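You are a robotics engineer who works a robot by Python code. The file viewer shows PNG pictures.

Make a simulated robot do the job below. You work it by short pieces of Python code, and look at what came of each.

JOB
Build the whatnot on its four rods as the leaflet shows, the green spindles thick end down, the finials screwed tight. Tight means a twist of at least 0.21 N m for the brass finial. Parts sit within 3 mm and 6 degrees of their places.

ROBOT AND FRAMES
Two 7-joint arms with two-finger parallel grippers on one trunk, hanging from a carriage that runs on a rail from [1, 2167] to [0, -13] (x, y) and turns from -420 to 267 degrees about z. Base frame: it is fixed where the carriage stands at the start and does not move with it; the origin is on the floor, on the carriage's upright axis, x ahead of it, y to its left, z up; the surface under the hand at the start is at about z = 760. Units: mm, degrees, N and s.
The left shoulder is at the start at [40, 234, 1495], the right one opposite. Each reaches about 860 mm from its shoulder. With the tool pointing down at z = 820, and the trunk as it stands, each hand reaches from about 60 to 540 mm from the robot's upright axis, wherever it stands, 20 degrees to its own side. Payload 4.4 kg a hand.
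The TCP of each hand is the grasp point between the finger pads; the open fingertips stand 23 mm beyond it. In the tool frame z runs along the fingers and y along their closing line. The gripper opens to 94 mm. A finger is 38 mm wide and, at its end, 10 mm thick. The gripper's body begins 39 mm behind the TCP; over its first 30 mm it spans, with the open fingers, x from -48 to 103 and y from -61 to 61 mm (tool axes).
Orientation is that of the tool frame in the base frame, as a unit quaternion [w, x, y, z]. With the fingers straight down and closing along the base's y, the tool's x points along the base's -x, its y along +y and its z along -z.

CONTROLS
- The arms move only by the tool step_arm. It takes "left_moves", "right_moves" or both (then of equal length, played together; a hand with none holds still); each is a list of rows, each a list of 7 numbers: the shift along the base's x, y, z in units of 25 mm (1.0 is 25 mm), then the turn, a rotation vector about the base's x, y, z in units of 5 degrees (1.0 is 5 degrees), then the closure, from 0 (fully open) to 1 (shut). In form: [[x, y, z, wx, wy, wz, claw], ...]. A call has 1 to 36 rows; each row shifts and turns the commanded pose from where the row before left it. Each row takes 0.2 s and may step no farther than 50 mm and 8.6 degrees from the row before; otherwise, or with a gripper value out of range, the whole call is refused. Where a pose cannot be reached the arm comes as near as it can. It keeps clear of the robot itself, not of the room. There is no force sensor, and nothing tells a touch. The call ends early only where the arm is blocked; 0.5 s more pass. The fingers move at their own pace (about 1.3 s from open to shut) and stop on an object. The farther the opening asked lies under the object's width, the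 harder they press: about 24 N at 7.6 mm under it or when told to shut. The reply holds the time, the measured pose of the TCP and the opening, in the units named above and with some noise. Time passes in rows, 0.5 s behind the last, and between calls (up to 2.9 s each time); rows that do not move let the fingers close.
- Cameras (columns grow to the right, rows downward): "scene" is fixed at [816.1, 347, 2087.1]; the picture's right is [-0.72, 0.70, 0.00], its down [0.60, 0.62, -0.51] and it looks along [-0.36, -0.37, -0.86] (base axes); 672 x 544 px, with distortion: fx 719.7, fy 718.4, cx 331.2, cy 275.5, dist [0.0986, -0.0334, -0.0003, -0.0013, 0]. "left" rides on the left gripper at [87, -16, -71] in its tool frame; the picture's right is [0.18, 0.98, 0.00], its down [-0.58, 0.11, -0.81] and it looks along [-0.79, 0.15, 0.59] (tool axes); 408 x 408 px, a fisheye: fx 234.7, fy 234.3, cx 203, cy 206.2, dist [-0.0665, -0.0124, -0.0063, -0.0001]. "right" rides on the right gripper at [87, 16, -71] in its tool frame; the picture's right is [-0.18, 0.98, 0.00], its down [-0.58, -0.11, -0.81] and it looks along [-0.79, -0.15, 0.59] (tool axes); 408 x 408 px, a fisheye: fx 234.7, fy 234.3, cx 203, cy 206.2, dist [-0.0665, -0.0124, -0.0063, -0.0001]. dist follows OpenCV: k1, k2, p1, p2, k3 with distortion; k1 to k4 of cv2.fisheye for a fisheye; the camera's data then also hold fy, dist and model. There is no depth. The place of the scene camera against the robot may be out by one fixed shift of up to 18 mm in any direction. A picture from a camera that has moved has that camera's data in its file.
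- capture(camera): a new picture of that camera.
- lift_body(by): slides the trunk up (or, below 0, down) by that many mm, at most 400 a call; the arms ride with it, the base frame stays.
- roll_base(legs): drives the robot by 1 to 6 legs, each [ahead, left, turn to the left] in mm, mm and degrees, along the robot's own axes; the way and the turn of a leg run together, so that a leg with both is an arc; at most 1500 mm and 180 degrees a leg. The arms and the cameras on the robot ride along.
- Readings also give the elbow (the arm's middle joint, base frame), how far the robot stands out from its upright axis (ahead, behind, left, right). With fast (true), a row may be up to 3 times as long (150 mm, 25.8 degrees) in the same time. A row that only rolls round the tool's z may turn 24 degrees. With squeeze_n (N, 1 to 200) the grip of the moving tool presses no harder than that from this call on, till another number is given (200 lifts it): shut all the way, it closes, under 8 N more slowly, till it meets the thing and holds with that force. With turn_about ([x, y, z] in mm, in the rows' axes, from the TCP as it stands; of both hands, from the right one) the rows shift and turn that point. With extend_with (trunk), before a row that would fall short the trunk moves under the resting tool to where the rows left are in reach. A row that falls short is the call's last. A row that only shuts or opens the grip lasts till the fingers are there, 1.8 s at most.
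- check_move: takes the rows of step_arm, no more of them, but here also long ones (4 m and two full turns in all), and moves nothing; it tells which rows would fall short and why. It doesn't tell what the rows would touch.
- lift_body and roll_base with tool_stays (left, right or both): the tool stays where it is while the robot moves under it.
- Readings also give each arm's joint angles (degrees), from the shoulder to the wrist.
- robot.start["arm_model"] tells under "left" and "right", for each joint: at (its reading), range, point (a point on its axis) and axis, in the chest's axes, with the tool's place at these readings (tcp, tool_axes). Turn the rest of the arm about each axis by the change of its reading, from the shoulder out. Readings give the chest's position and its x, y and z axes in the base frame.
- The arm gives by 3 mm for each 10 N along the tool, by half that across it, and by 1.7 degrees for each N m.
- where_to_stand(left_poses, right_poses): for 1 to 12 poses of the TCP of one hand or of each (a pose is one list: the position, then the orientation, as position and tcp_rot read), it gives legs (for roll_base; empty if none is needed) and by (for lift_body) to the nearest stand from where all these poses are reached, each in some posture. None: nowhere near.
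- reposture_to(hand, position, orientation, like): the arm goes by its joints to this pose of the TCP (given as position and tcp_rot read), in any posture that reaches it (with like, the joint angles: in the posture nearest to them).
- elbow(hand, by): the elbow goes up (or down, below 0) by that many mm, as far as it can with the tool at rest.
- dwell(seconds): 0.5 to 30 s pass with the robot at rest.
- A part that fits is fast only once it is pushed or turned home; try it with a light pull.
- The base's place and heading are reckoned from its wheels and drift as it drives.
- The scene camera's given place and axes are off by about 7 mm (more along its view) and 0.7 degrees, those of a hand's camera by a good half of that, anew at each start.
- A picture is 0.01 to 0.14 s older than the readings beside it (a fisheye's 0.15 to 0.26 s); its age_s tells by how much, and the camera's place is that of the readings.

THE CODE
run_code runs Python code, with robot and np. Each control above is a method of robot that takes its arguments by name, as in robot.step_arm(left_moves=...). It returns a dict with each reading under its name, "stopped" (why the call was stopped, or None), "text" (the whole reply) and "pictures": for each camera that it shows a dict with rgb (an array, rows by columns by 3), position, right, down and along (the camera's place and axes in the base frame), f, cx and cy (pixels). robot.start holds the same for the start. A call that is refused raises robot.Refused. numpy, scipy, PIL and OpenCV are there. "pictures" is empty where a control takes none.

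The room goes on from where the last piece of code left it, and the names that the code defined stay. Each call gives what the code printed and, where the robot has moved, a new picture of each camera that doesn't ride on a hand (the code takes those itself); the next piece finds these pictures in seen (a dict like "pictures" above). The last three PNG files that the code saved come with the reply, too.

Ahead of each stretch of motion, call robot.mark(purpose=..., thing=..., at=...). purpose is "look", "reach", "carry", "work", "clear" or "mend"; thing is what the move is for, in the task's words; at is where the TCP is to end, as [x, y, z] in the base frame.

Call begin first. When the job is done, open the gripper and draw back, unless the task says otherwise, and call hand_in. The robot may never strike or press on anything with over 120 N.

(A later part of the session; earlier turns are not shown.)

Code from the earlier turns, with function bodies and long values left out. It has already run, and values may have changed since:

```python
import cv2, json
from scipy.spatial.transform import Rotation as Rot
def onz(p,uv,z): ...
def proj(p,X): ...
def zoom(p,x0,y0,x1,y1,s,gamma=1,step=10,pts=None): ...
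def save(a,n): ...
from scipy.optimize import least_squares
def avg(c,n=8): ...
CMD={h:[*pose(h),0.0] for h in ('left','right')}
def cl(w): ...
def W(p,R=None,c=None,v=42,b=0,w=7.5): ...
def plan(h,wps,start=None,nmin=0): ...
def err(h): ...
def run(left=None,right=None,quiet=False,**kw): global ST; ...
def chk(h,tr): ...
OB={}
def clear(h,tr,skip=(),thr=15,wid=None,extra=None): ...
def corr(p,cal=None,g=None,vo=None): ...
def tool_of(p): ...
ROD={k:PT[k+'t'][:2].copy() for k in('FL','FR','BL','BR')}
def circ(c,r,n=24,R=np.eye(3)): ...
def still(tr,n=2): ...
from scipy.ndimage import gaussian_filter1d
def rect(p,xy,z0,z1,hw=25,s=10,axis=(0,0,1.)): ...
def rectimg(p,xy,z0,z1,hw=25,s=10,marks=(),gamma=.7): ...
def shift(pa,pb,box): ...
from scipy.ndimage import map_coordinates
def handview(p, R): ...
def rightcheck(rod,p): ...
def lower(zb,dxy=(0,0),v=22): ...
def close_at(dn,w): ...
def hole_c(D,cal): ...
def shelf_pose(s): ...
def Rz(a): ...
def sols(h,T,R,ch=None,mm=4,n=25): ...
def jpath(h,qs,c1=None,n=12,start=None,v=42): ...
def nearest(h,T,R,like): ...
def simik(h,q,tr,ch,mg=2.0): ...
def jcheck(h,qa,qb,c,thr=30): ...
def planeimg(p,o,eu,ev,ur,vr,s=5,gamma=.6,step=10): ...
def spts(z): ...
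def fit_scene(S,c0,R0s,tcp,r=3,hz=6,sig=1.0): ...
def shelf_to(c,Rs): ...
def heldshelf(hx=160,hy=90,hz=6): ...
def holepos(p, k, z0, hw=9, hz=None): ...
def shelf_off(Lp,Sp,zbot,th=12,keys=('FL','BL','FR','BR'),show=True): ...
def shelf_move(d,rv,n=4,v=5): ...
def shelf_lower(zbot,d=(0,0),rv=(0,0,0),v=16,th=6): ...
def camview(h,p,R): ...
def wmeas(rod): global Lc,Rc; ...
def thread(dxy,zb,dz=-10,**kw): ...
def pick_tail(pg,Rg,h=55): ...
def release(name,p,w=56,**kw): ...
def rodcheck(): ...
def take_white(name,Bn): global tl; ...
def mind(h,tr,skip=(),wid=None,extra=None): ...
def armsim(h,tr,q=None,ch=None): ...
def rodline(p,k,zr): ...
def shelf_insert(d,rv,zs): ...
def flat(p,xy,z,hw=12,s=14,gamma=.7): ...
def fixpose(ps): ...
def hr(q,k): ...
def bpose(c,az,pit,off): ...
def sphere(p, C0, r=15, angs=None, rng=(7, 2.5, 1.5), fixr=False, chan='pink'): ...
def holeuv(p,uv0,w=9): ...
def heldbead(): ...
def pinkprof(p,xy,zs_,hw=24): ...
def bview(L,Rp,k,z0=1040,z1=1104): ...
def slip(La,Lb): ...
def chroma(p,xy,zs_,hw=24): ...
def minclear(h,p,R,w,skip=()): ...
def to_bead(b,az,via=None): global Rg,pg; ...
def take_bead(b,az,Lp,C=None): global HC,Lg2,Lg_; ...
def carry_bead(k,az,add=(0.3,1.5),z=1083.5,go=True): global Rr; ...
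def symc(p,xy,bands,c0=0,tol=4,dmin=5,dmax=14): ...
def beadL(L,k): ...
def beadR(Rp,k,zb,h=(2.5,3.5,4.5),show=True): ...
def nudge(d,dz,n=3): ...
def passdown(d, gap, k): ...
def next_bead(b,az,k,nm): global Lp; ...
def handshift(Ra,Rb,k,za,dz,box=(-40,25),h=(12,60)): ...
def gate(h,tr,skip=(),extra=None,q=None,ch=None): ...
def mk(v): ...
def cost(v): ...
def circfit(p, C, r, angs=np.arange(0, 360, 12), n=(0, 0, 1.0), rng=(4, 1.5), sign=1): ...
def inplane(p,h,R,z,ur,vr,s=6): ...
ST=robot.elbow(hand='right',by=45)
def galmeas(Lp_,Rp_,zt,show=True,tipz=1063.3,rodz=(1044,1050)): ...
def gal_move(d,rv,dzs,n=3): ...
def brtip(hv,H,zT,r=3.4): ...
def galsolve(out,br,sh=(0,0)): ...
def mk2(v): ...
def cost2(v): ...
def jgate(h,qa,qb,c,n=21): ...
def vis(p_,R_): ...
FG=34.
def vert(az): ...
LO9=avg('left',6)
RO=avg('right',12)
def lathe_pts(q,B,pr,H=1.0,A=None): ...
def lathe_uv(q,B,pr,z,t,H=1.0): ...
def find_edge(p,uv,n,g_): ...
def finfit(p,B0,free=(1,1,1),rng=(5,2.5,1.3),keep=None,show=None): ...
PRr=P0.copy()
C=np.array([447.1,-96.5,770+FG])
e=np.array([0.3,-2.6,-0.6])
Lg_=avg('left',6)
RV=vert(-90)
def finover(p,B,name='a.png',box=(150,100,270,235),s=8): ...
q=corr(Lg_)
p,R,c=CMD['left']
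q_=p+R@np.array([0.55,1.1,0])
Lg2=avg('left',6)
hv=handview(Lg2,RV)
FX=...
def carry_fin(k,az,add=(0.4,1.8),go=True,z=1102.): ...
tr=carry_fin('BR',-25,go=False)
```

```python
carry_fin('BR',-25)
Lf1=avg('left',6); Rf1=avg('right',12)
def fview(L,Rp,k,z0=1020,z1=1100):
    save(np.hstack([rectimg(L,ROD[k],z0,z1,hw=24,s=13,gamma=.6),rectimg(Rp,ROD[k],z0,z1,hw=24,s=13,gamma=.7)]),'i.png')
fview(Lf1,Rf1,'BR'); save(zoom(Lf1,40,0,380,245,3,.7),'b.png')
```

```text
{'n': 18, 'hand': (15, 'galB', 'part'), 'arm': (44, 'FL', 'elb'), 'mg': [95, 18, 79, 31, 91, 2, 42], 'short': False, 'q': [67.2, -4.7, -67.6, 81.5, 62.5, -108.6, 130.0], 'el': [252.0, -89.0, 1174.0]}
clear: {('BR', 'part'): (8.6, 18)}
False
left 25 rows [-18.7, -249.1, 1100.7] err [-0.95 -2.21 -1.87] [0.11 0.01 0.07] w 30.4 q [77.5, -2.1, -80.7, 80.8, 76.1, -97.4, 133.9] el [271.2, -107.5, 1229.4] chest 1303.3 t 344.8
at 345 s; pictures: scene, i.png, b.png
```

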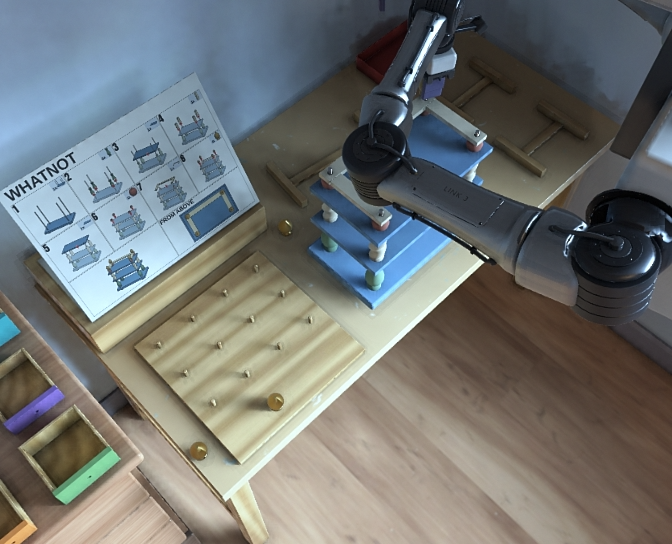

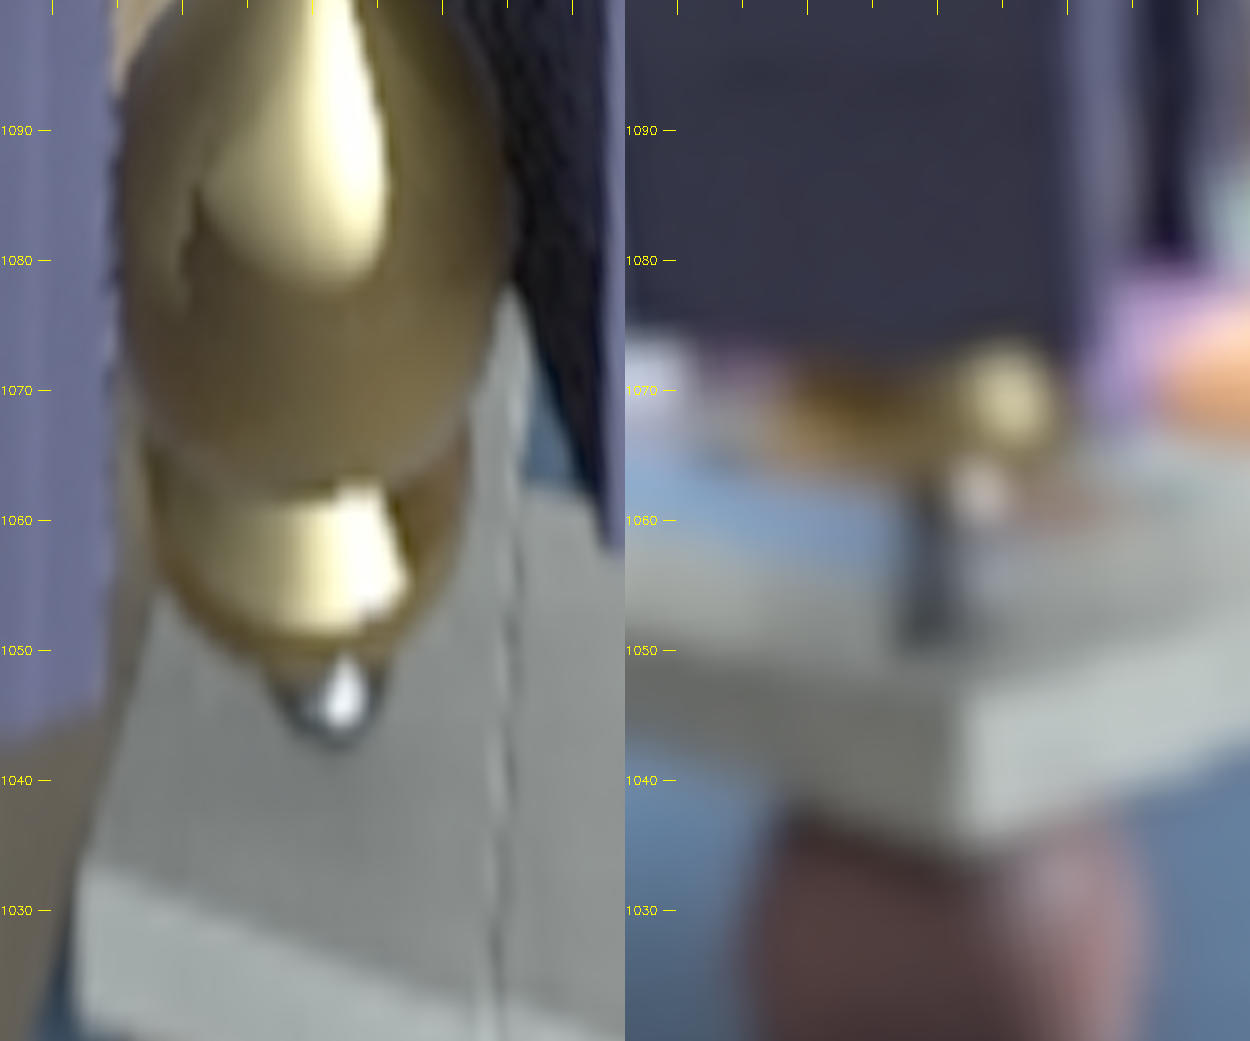

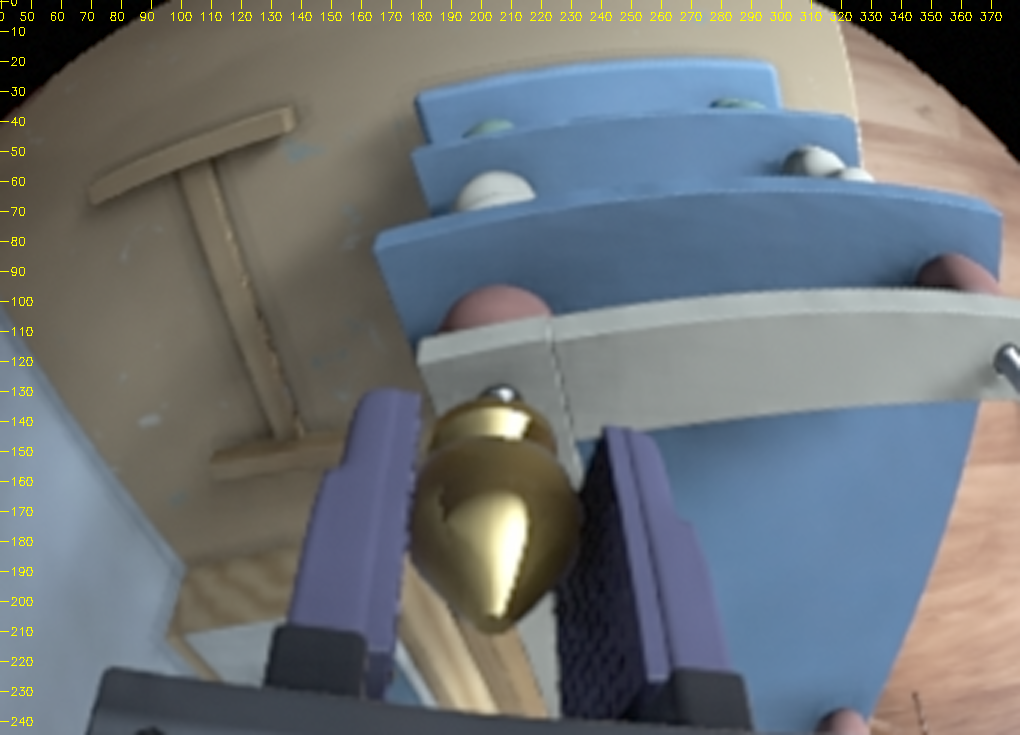

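```python
ZG=1052.3; G0=np.array([*ROD['BR'],ZG])
GE=[((-14,15),(-14,144)),((14,15),(14,144)),((246,15),(246,144)),((274,15),(274,144)),((-14,144),(14,144)),((246,144),(274,144)),((-15,-14),(275,-14)),((15,14),(245,14)),((-15,-14),(-15,14)),((275,-14),(275,14))]
def galpnp(p,extra_mask=None,show='b.png',maxd=215):
    X=[];T=[]
    for a,b in GE:
        a=np.array([*a,0.]);b=np.array([*b,0.]); L=np.linalg.norm(b-a)
        for s_ in np.arange(3,L-2.9,3.): X.append(G0+a+(b-a)*s_/L); T.append((b-a)/L)
    X=np.array(X);T=np.array(T); x=np.zeros(6); t0,R0_=tool_of(p); w=ST['left_gripper_width']
    cam=lambda x: corr(p,vo=x)
    for g_ in (6,3,1.5,1.2):
        q=cam(x); uv=proj(q,X); t=proj(q,X+T)-uv; t/=np.linalg.norm(t,axis=1)[:,None]; n=np.c_[-t[:,1],t[:,0]]; dw=(w-30)*1.0
        m=(np.hypot(uv[:,0]-203,uv[:,1]-206)<215)&(uv.min(1)>6)&(uv[:,0]<401)&(uv[:,1]<214)&((X-q['position'])@q['along']>0)&(np.linalg.norm(X-q['position'],axis=1)<maxd)
        m&=~((uv[:,0]>np.interp(uv[:,1],[120,150,220],[150,140,120])-dw)&(uv[:,0]<np.interp(uv[:,1],[135,170,220],[263,278,295])+dw)&(uv[:,1]>np.interp(uv[:,0],[180,240],[124,135])))
        for k in FIN_ON:
            for z in (0,10,20,30,40): c_=proj(q,np.array([[*ROD[k],ZG+z]]))[0]; m&=np.linalg.norm(uv-c_,axis=1)>18*240/np.linalg.norm(np.array([*ROD[k],ZG+z])-q['position'])
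        U=find_edge(p,uv[m],n[m],g_)
        s=least_squares(lambda x:np.r_[((proj(cam(x),X[m])-U)*n[m]).sum(1)/.4,x[3:]/.08,x[:3]/4],x,loss='soft_l1'); x=s.x
    cov=np.sqrt(np.diag(np.linalg.inv(s.jac.T@s.jac)))
    dR=Rot.from_rotvec(np.radians(x[3:])).as_matrix(); t1=p['position']+x[:3]+dR@(t0-p['position'])
    print('pnp',x.round(2),'sd',cov[:3].round(2),'n',m.sum(),'med',np.median(np.abs(s.fun[:-6]*.4)).round(2),'TCP',t1)
    if show: save(zoom(p,20,20,400,240,3,.7,pts=proj(cam(x),X[m])),show)
    return t1,dR@R0_,cam(x)
FIN_ON=[]
t1,R1_,q=galpnp(Lf1); print(t1[:2]+R1_[:2,2]*FG-ROD['BR'])
save(zoom(Lf1,185,115,230,150,18,.6,pts=proj(q,G0+4.85*np.c_[np.cos(np.arange(0,6.28,.2)),np.sin(np.arange(0,6.28,.2)),np.zeros(32)])),'a.png')
```

```text
pnp [-4.08 -2.68  6.81  0.04 -0.08 -0.11] sd [0.31 0.65 0.54] n 94 med 0.18 TCP [ -24.95 -251.41 1107.04]
[-4.55 -3.11]
at 345 s; pictures: b.png, a.png
```

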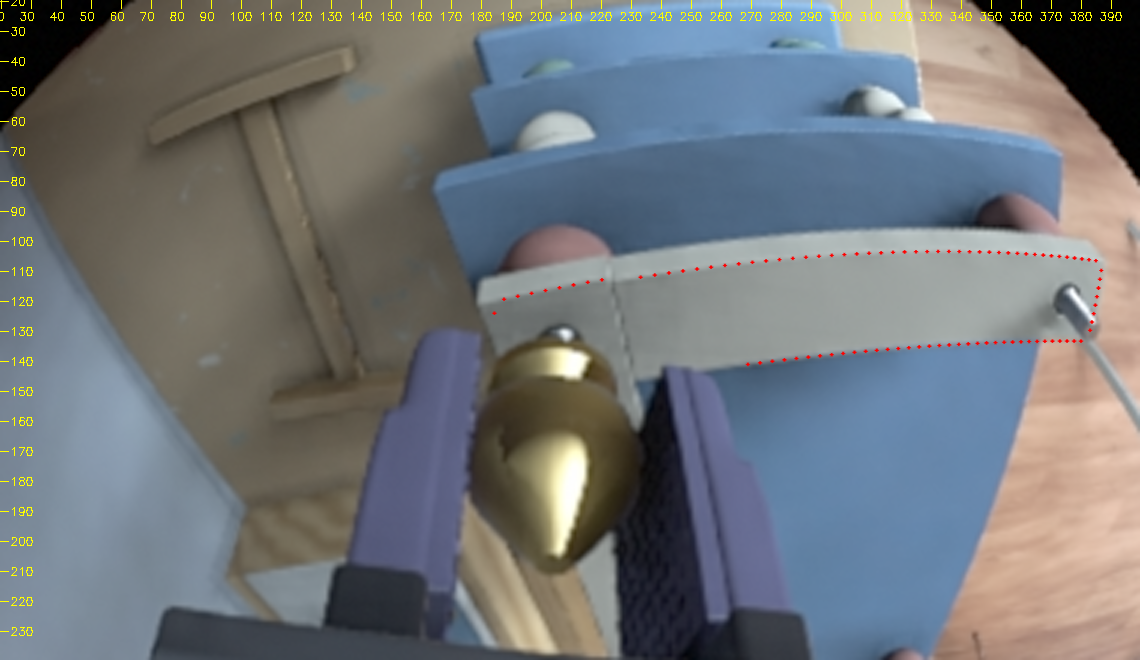

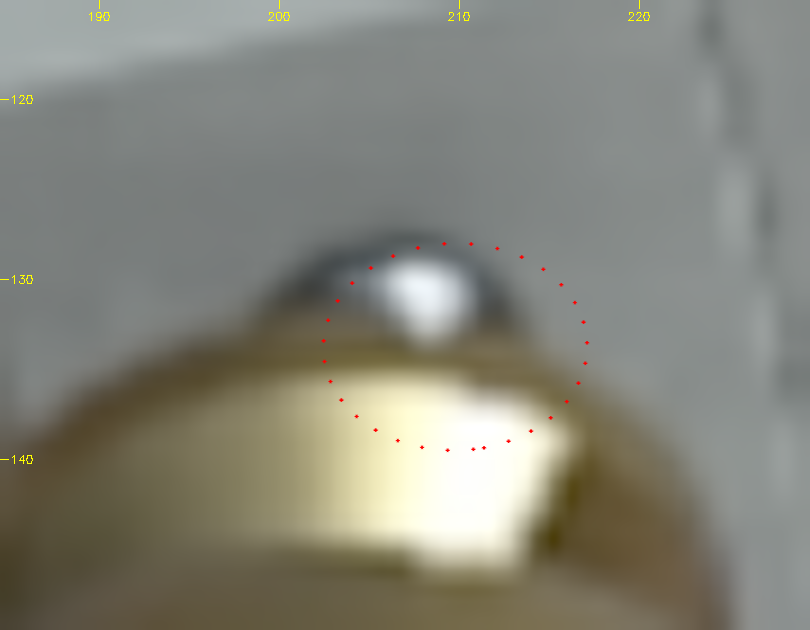

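```python
def nearhole(p,xy,z=ZG,half=70,r=4.85):
    q=corr(p); a0=np.degrees(np.arctan2(*(q['position'][:2]-xy)[::-1])); C=np.array([*xy,z]); a=np.radians(a0+np.arange(-half,half+1,7)); u=np.c_[np.cos(a),np.sin(a),0*a]; im=np.asarray(p['rgb'],np.float32).mean(2)
    for g_ in (3,1.2,.8):
        ss=np.arange(-g_-1.5,g_+1.51,.05); X=C+(r+ss)[None,:,None]*u[:,None]; uv=proj(q,X.reshape(-1,3)).reshape(len(a),-1,2)
        g=gaussian_filter1d(np.sqrt(map_coordinates(im,[uv[...,1],uv[...,0]],order=3,mode='nearest').clip(1)),5,axis=1,order=1); g[:,np.abs(ss)>g_]=-1; Pp=X[np.arange(len(a)),g.argmax(1)]
        C[:2]=least_squares(lambda x:np.hypot(Pp[:,0]-x[0],Pp[:,1]-x[1])-r,C[:2],loss='cauchy',f_scale=.15).x
    return C
q=corr(Lf1); h1=nearhole(Lf1,onz(q,(206.3,133.3),ZG)[:2],half=55); h2=nearhole(Lf1,onz(q,(375.5,119.5),ZG)[:2],half=90); print(h1,h2,np.linalg.norm(h1-h2),q['position'],tool_of(Lf1)[0])
a=planeimg(Lf1,(0,0,ZG),(1,0,0),(0,1,0),(-45,10),(-272,-95),s=6)
for h_ in (h1,h2): cv2.circle(a,(int((h_[0]+45)*6),int((h_[1]+272)*6)),29,(255,0,0),1)
b=planeimg(LO9,(0,0,ZG),(1,0,0),(0,1,0),(205,260),(-272,-95),s=6)
save(np.hstack([a,b]),'a.png')
```

```text
[ -21.93 -246.21 1052.3 ] [ -22.21 -119.89 1052.3 ] 126.32537100716978 [-106.64 -227.89 1172.36] [ -20.92 -248.62 1100.14]
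at 345 s; pictures: a.png
```

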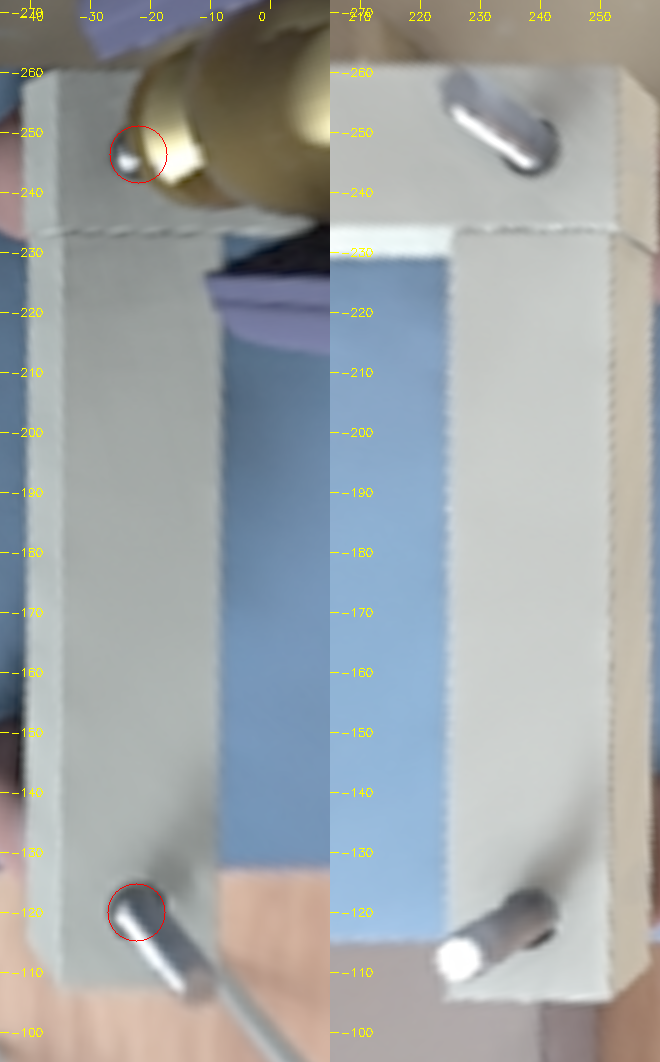

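```python
def rdiff(Rp,k,ref=None,z0=1035,z1=1105,hw=32,s=9):
    A,B=fixpose([ref or RO,Rp]); a=rect(A,ROD[k],z0,z1,hw=hw,s=s)[0]; b,us,zs,e=rect(B,ROD[k],z0,z1,hw=hw,s=s)
    g=np.median((b+5)/(a+5),axis=(0,1)); print('gain',g,'e',e)
    y=(b[...,0]-b[...,2])/(b.mean(2)+15); ims=[rectimg(A,ROD[k],z0,z1,hw=hw,s=s),rectimg(B,ROD[k],z0,z1,hw=hw,s=s)]
    a3=np.ascontiguousarray(np.repeat(np.clip((y+.2)*255/1.0,0,255)[...,None],3,2).astype(np.uint8))
    for u in range(-30,31,5): cv2.line(a3,((u+hw)*s,0),((u+hw)*s,a3.shape[0]),(255,255,0) if u else (255,0,0),1)
    save(np.hstack(ims+[a3[:ims[0].shape[0],:ims[0].shape[1]]]),'i.png')
rdiff(Rf1,'BR'); print(shift(RO,Rf1,(150,120,260,190)))
```

```text
gain [0.9 0.9 0.9] e [-0.76  0.66]
(array([ 0.06, -0.03], dtype=float32), 0.97)
at 345 s; pictures: i.png
```

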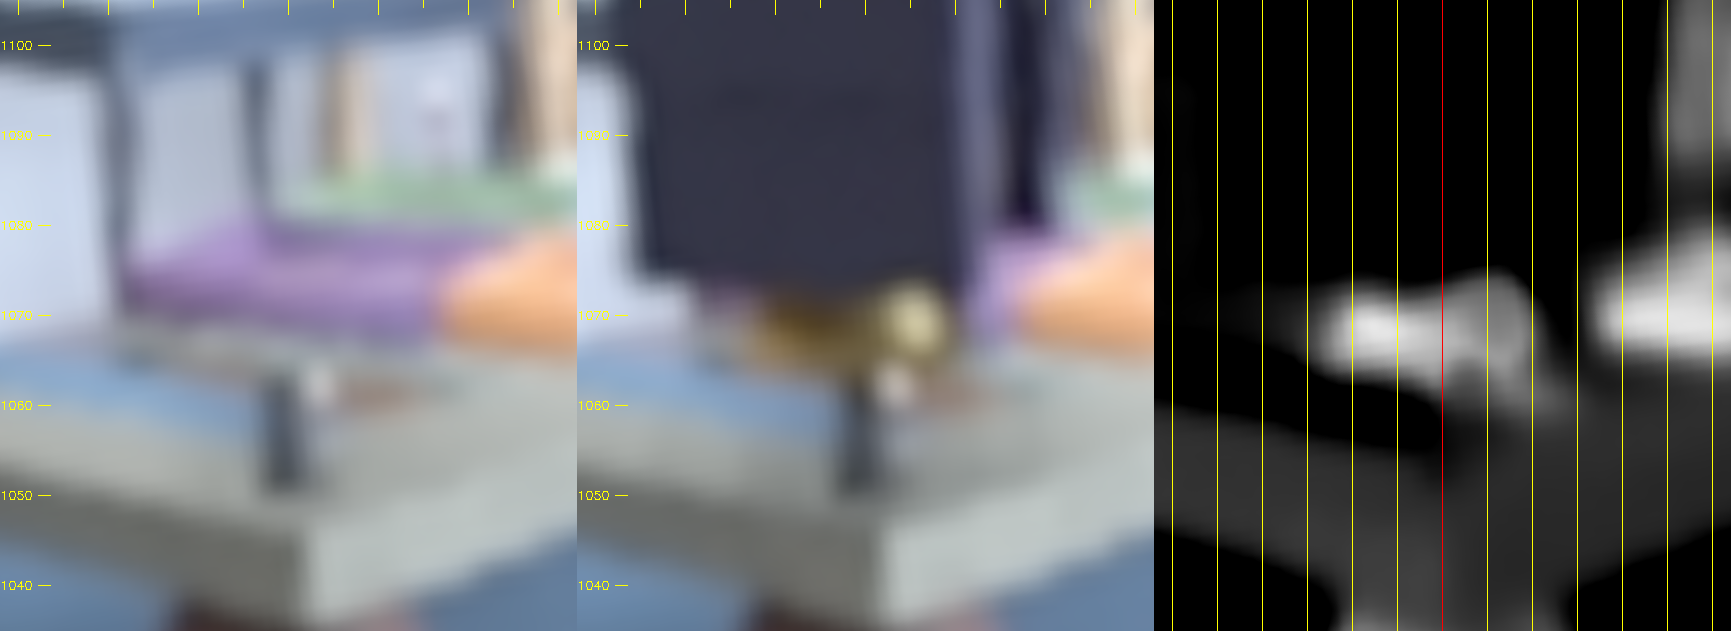

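```python
nudge((-.6,1.85),(-.6,-1.6))
Lf2=avg('left',6); Rf2=avg('right',12); fview(Lf2,Rf2,'BR',1030,1090); import shutil; shutil.copy('i.png','j.png'); rdiff(Rf2,'BR')
```

```text
left 5 rows [-20.1, -247.9, 1098.5] err [-0.48 -1.42 -0.58] [0.13 0.02 0.02] w 30.4 q [77.4, -1.9, -80.8, 81.3, 76.0, -97.4, 134.2] el [274.3, -104.6, 1230.4] chest 1303.3 t 345.9
gain [0.86 0.86 0.86] e [-0.76  0.66]
at 346 s; pictures: scene, j.png, i.png
```

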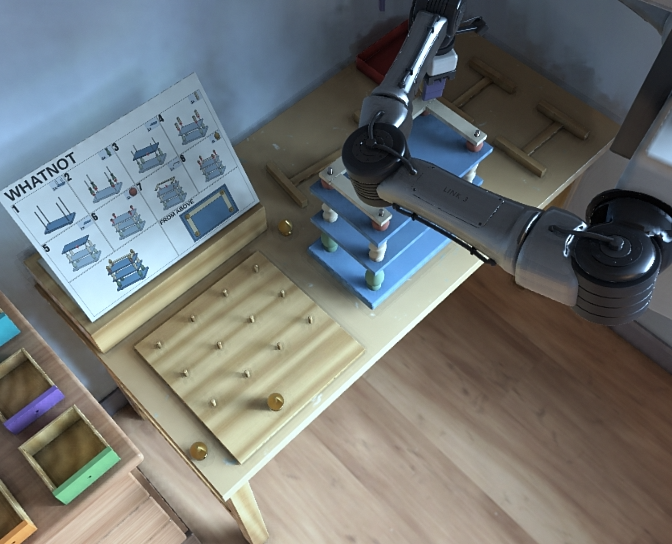

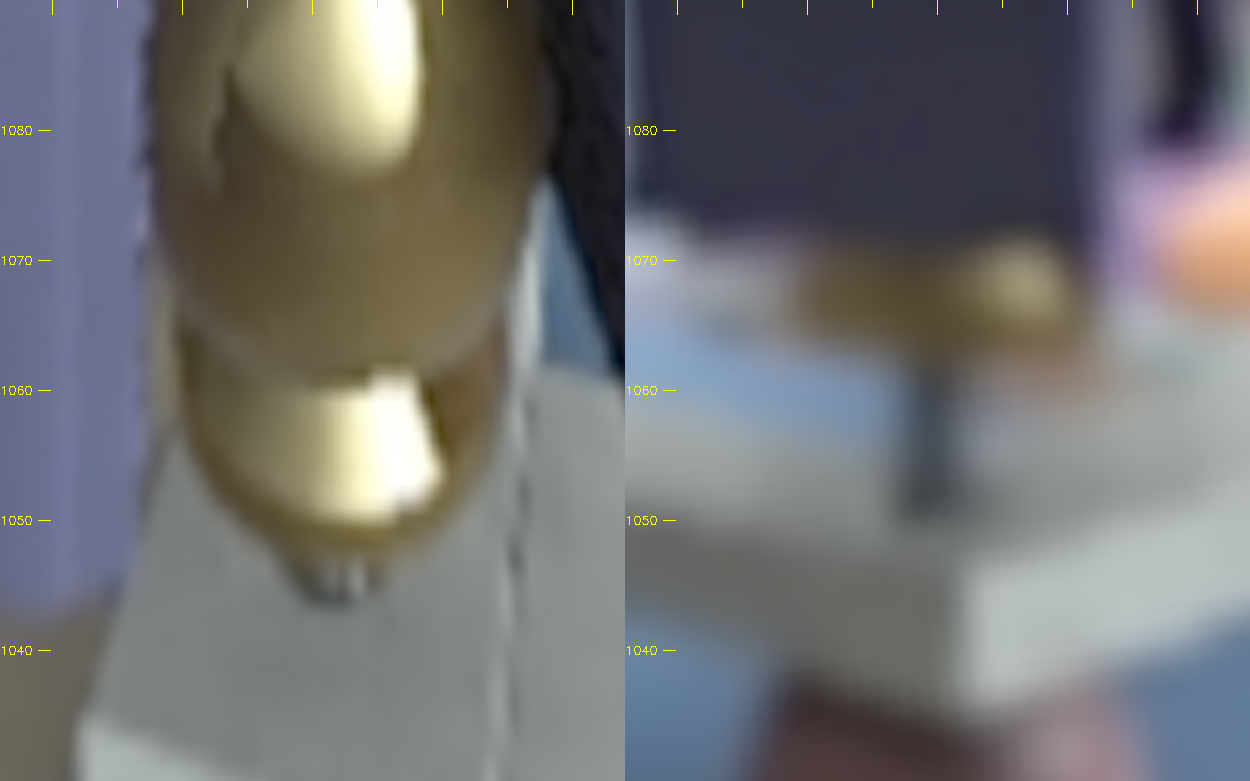

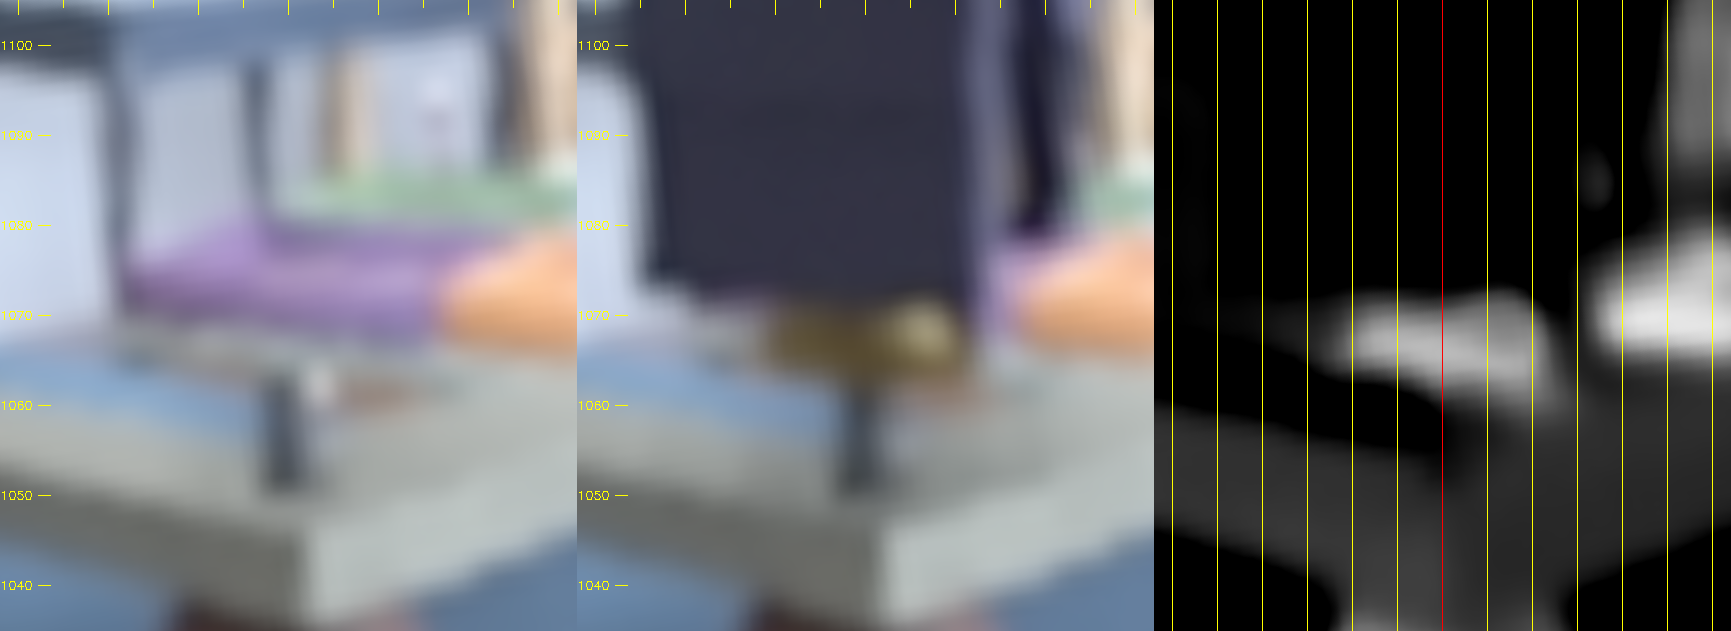

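```python
nudge((-.7,-.25),(0,-.8,-2,-3.5,-5),n=2)
Lf3=avg('left',6); Rf3=avg('right',12); fview(Lf3,Rf3,'BR',1030,1090); shutil.copy('i.png','j.png'); rdiff(Rf3,'BR')
print(handshift(Rf2,Rf3,'BR',1064,-5,h=(12,60)))
```

```text
left 7 rows [-20.0, -248.3, 1095.0] err [ 0.71 -2.8  -0.31] [-0.05 -0.11  0.09] w 30.4 q [77.0, -2.0, -81.0, 81.1, 75.6, -97.2, 134.2] el [271.7, -104.5, 1224.0] chest 1303.3 t 347.4
gain [0.79 0.78 0.78] e [-0.76  0.65]
hand shift along e 0.19691212 dz -0.11248684 0.9957573687823226
0.19691212
at 347 s; pictures: scene, j.png, i.png
```

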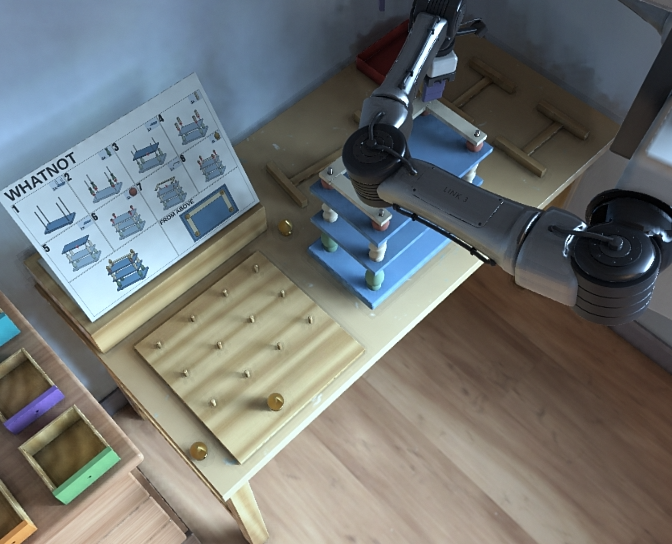

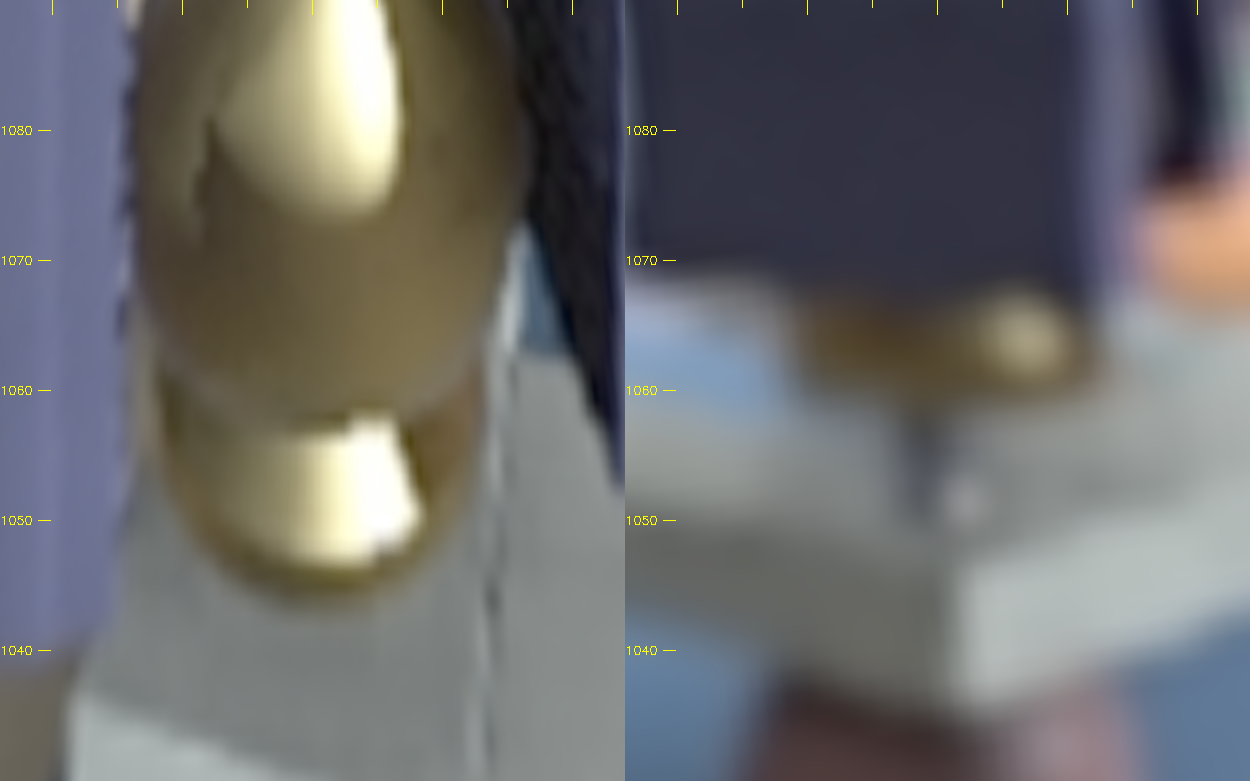

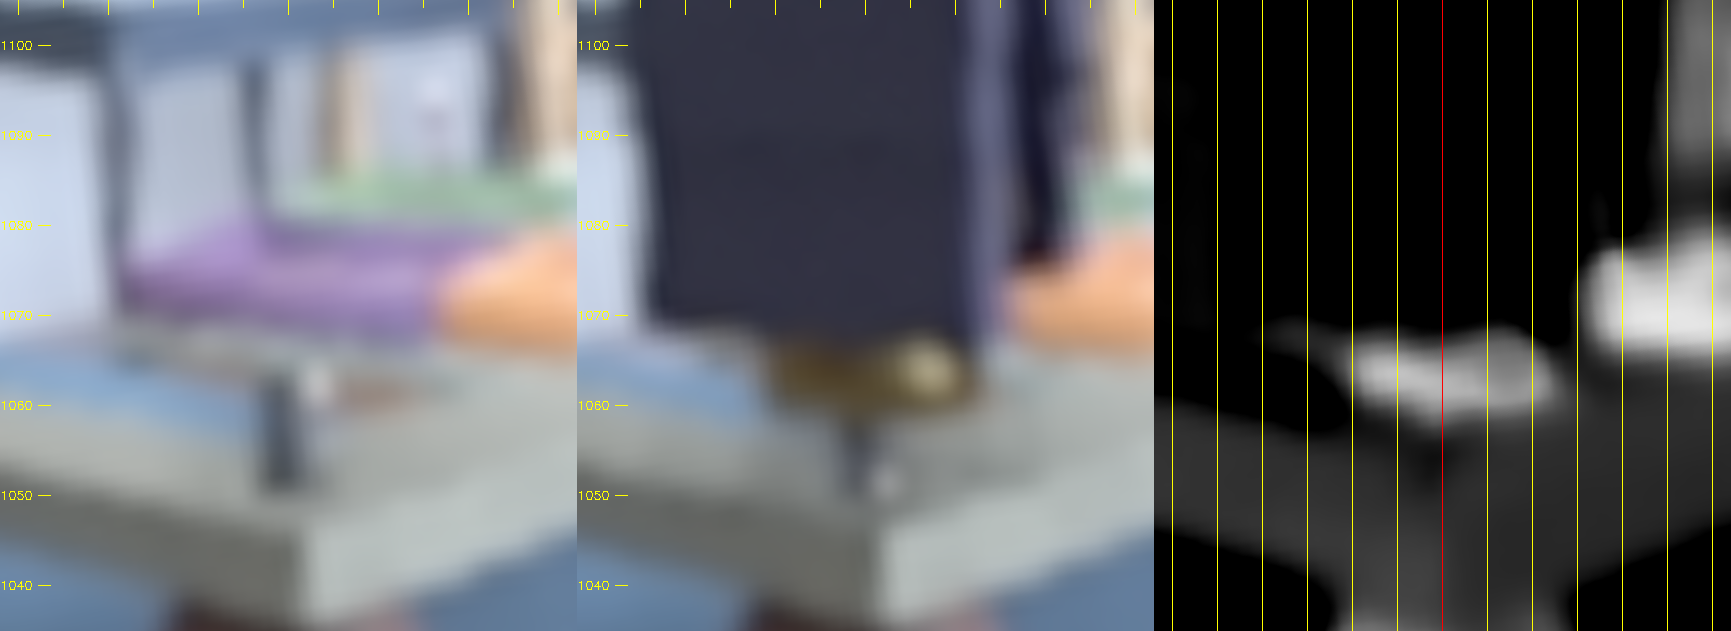

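```python
def footz(Rp,k,ref):
    # height and side shift of the fingers' lower ends and the foot against an earlier right picture
    A,B=fixpose([ref,Rp]); a=rect(A,ROD[k],1056,1084,hw=30,s=4)[0]; best=[]
    big=rect(B,ROD[k],1040,1090,hw=34,s=4)[0]; r=cv2.matchTemplate(big.mean(2),a.mean(2)[24:-20,20:170],cv2.TM_CCOEFF_NORMED); j,i=np.unravel_index(r.argmax(),r.shape)
    return round((i-36)/4,2),round(-(j-48)/4,2),round(float(r.max()),2)
nudge((0,0),(-1.5,-3),n=2)
Lf4=avg('left',6); Rf4=avg('right',12); fview(Lf4,Rf4,'BR',1030,1090); print(footz(Rf4,'BR',Rf3),footz(Rf3,'BR',Rf3),shift(Lf3,Lf4,(180,135,228,205)))
```

```text
left 4 rows [-20.9, -247.8, 1092.4] err [-0.95 -1.96 -0.62] [0.05 0.   0.03] w 30.4 q [76.7, -1.9, -81.2, 81.1, 75.4, -96.9, 134.1] el [274.4, -102.3, 1223.0] chest 1303.3 t 348.3
(np.float64(-0.25), np.float64(-3.5), 0.96) (np.float64(0.0), np.float64(0.0), 1.0) (array([-0.09,  0.13], dtype=float32), 1.0)
at 348 s; pictures: scene, i.png
```

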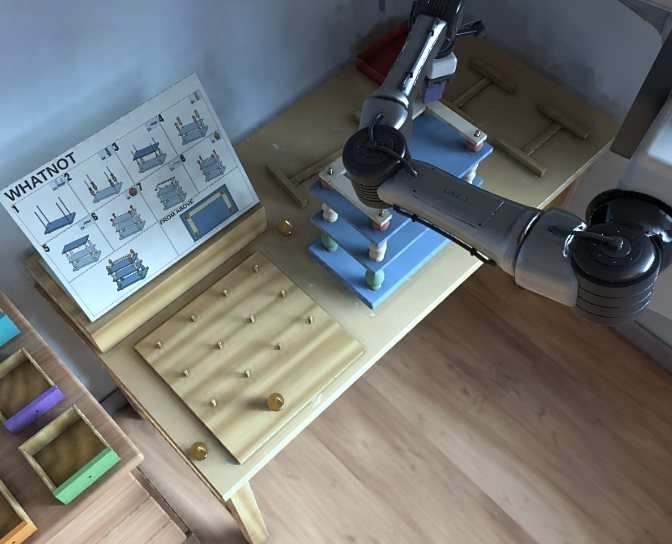

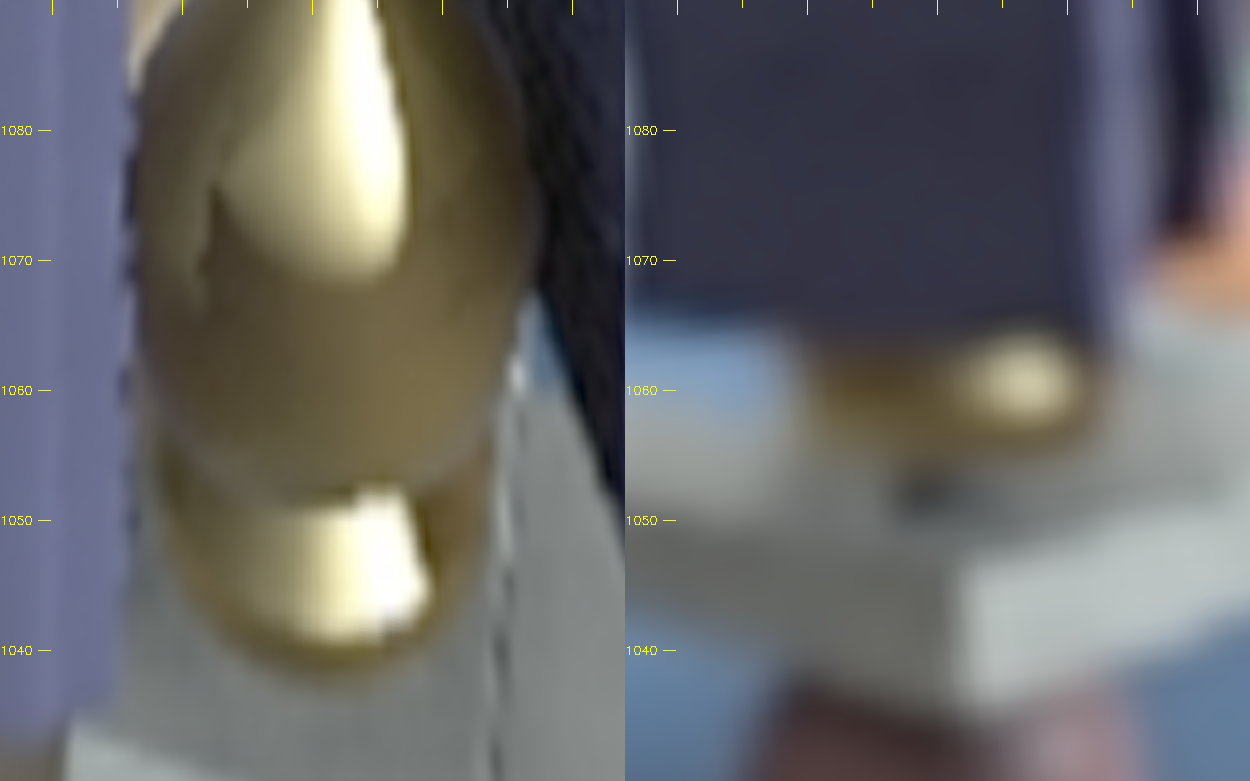

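```python
import inspect
L=avg('left',4); Rp=avg('right',4)
fview(L,Rp,'BR',1030,1110)
save(np.hstack([cv2.resize(np.asarray(L['rgb']).astype(np.float32),None,fx=2,fy=2),cv2.resize(np.asarray(Rp['rgb']).astype(np.float32),None,fx=2,fy=2)]),'a.png')
print(err('left'), footz(Rp,'BR',Rf4))
```

```text
(array([-0.95, -1.96, -0.62]), array([0.05, 0.  , 0.03])) (np.float64(0.0), np.float64(0.0), 1.0)
at 348 s; pictures: i.png, a.png
```

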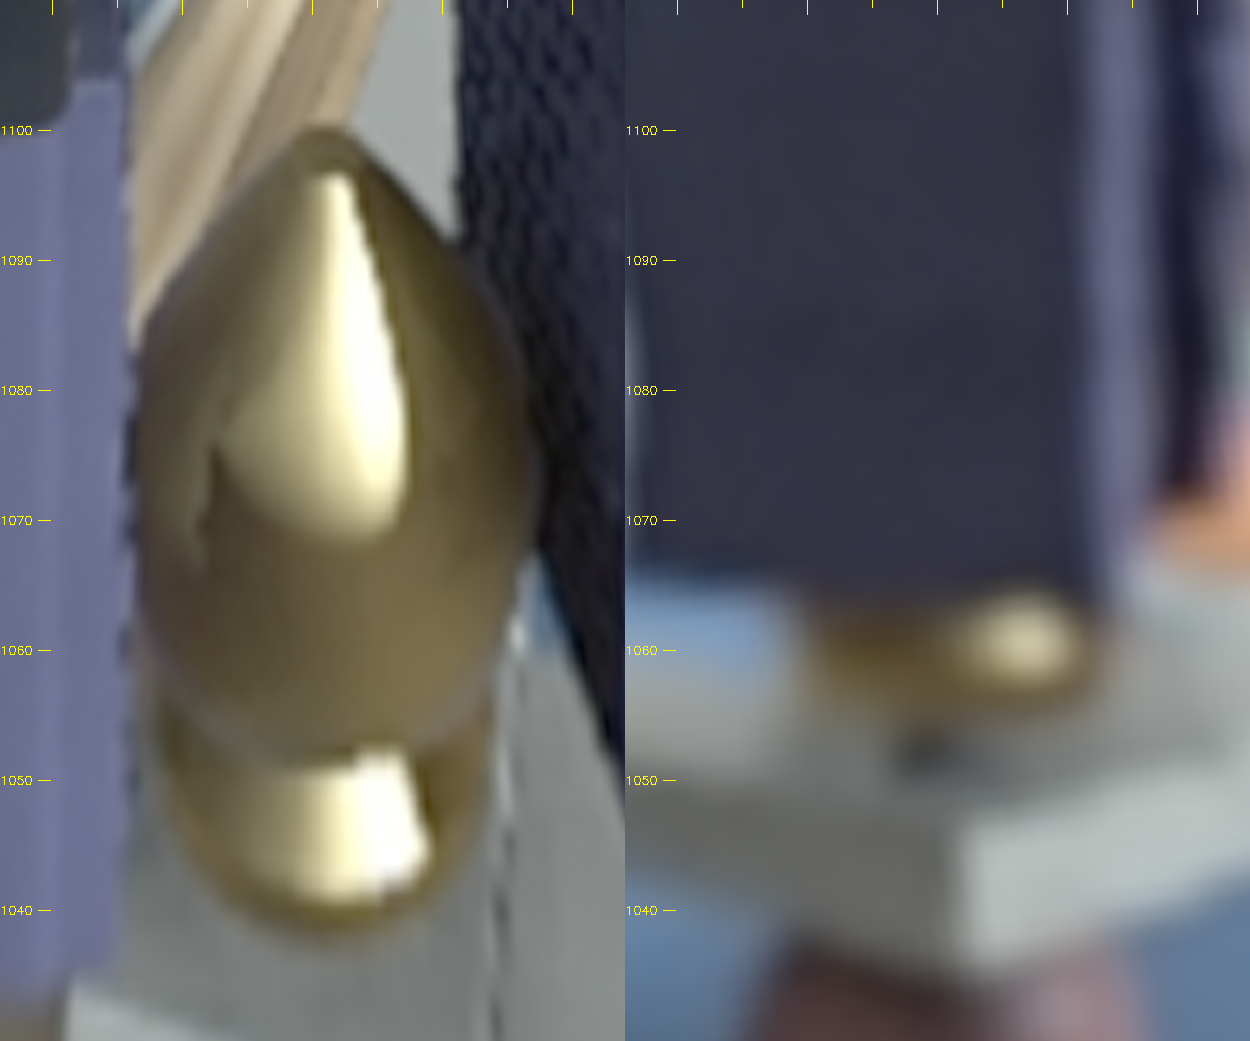

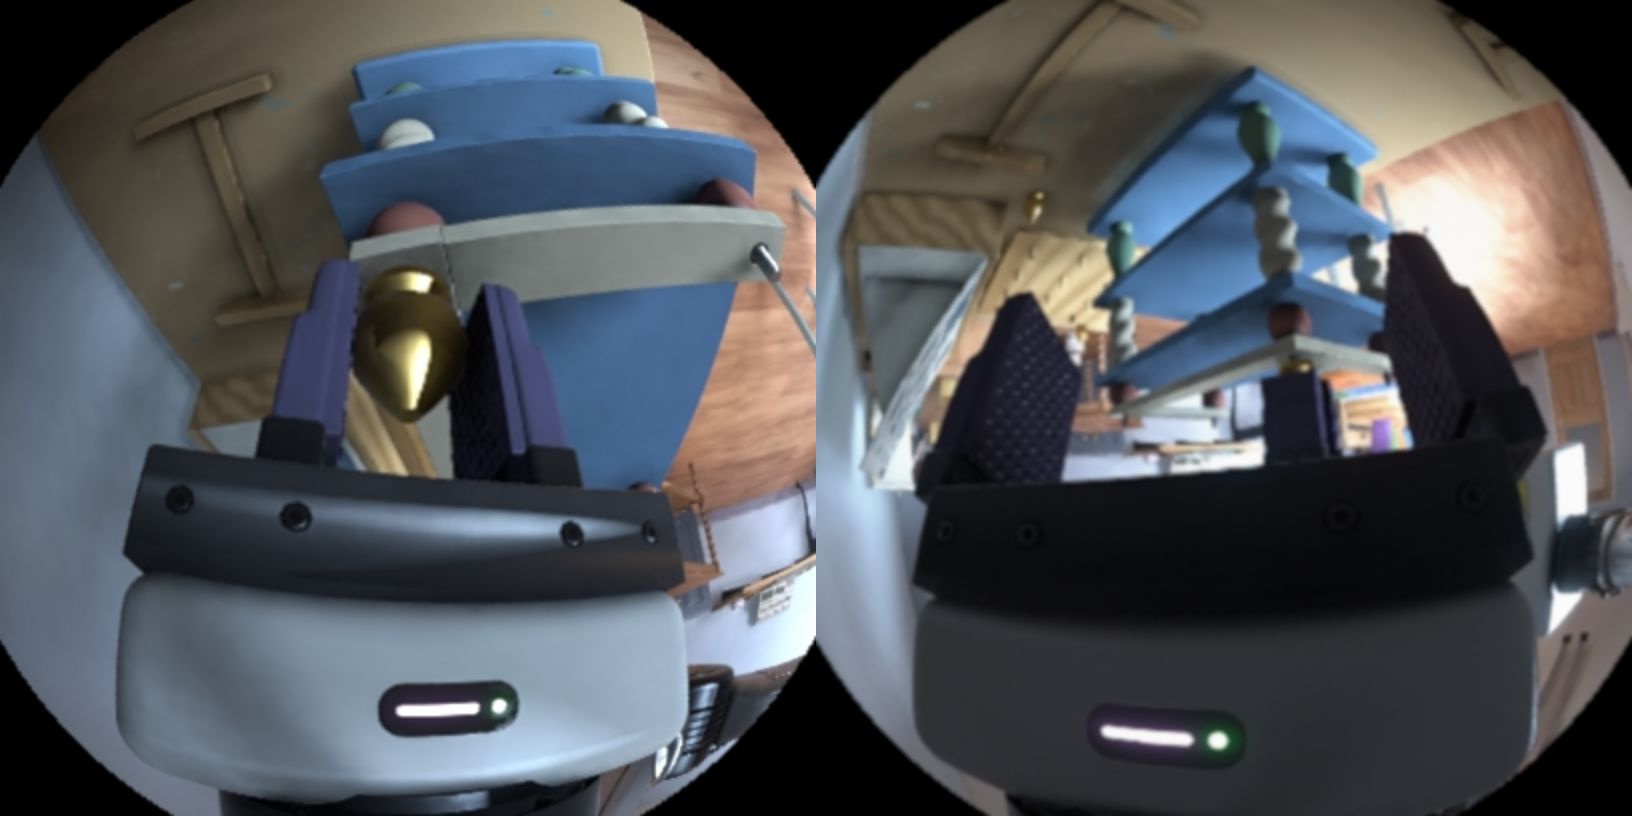

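```python
robot.mark(purpose='carry',thing='brass finial to the back right rod',at=[-21.3,-244.8,1089])
nudge((0,0),[-1.3,-2.5],3)
L5=avg('left',4); R5=avg('right',4)
fview(L5,R5,'BR',1030,1110)
print(err('left'), footz(R5,'BR',Rf4))
```

```text
left 5 rows [-19.8, -246.8, 1091.2] err [-0.65 -2.75  0.29] [ 0.15 -0.03 -0.04] w 30.3 q [76.6, -2.0, -81.2, 81.0, 75.3, -96.8, 134.0] el [273.2, -101.8, 1223.1] chest 1303.4 t 349.4
(array([-0.65, -2.75,  0.29]), array([ 0.15, -0.03, -0.04])) (np.float64(0.0), np.float64(-1.75), 0.99)
at 349 s; pictures: scene, i.png
```

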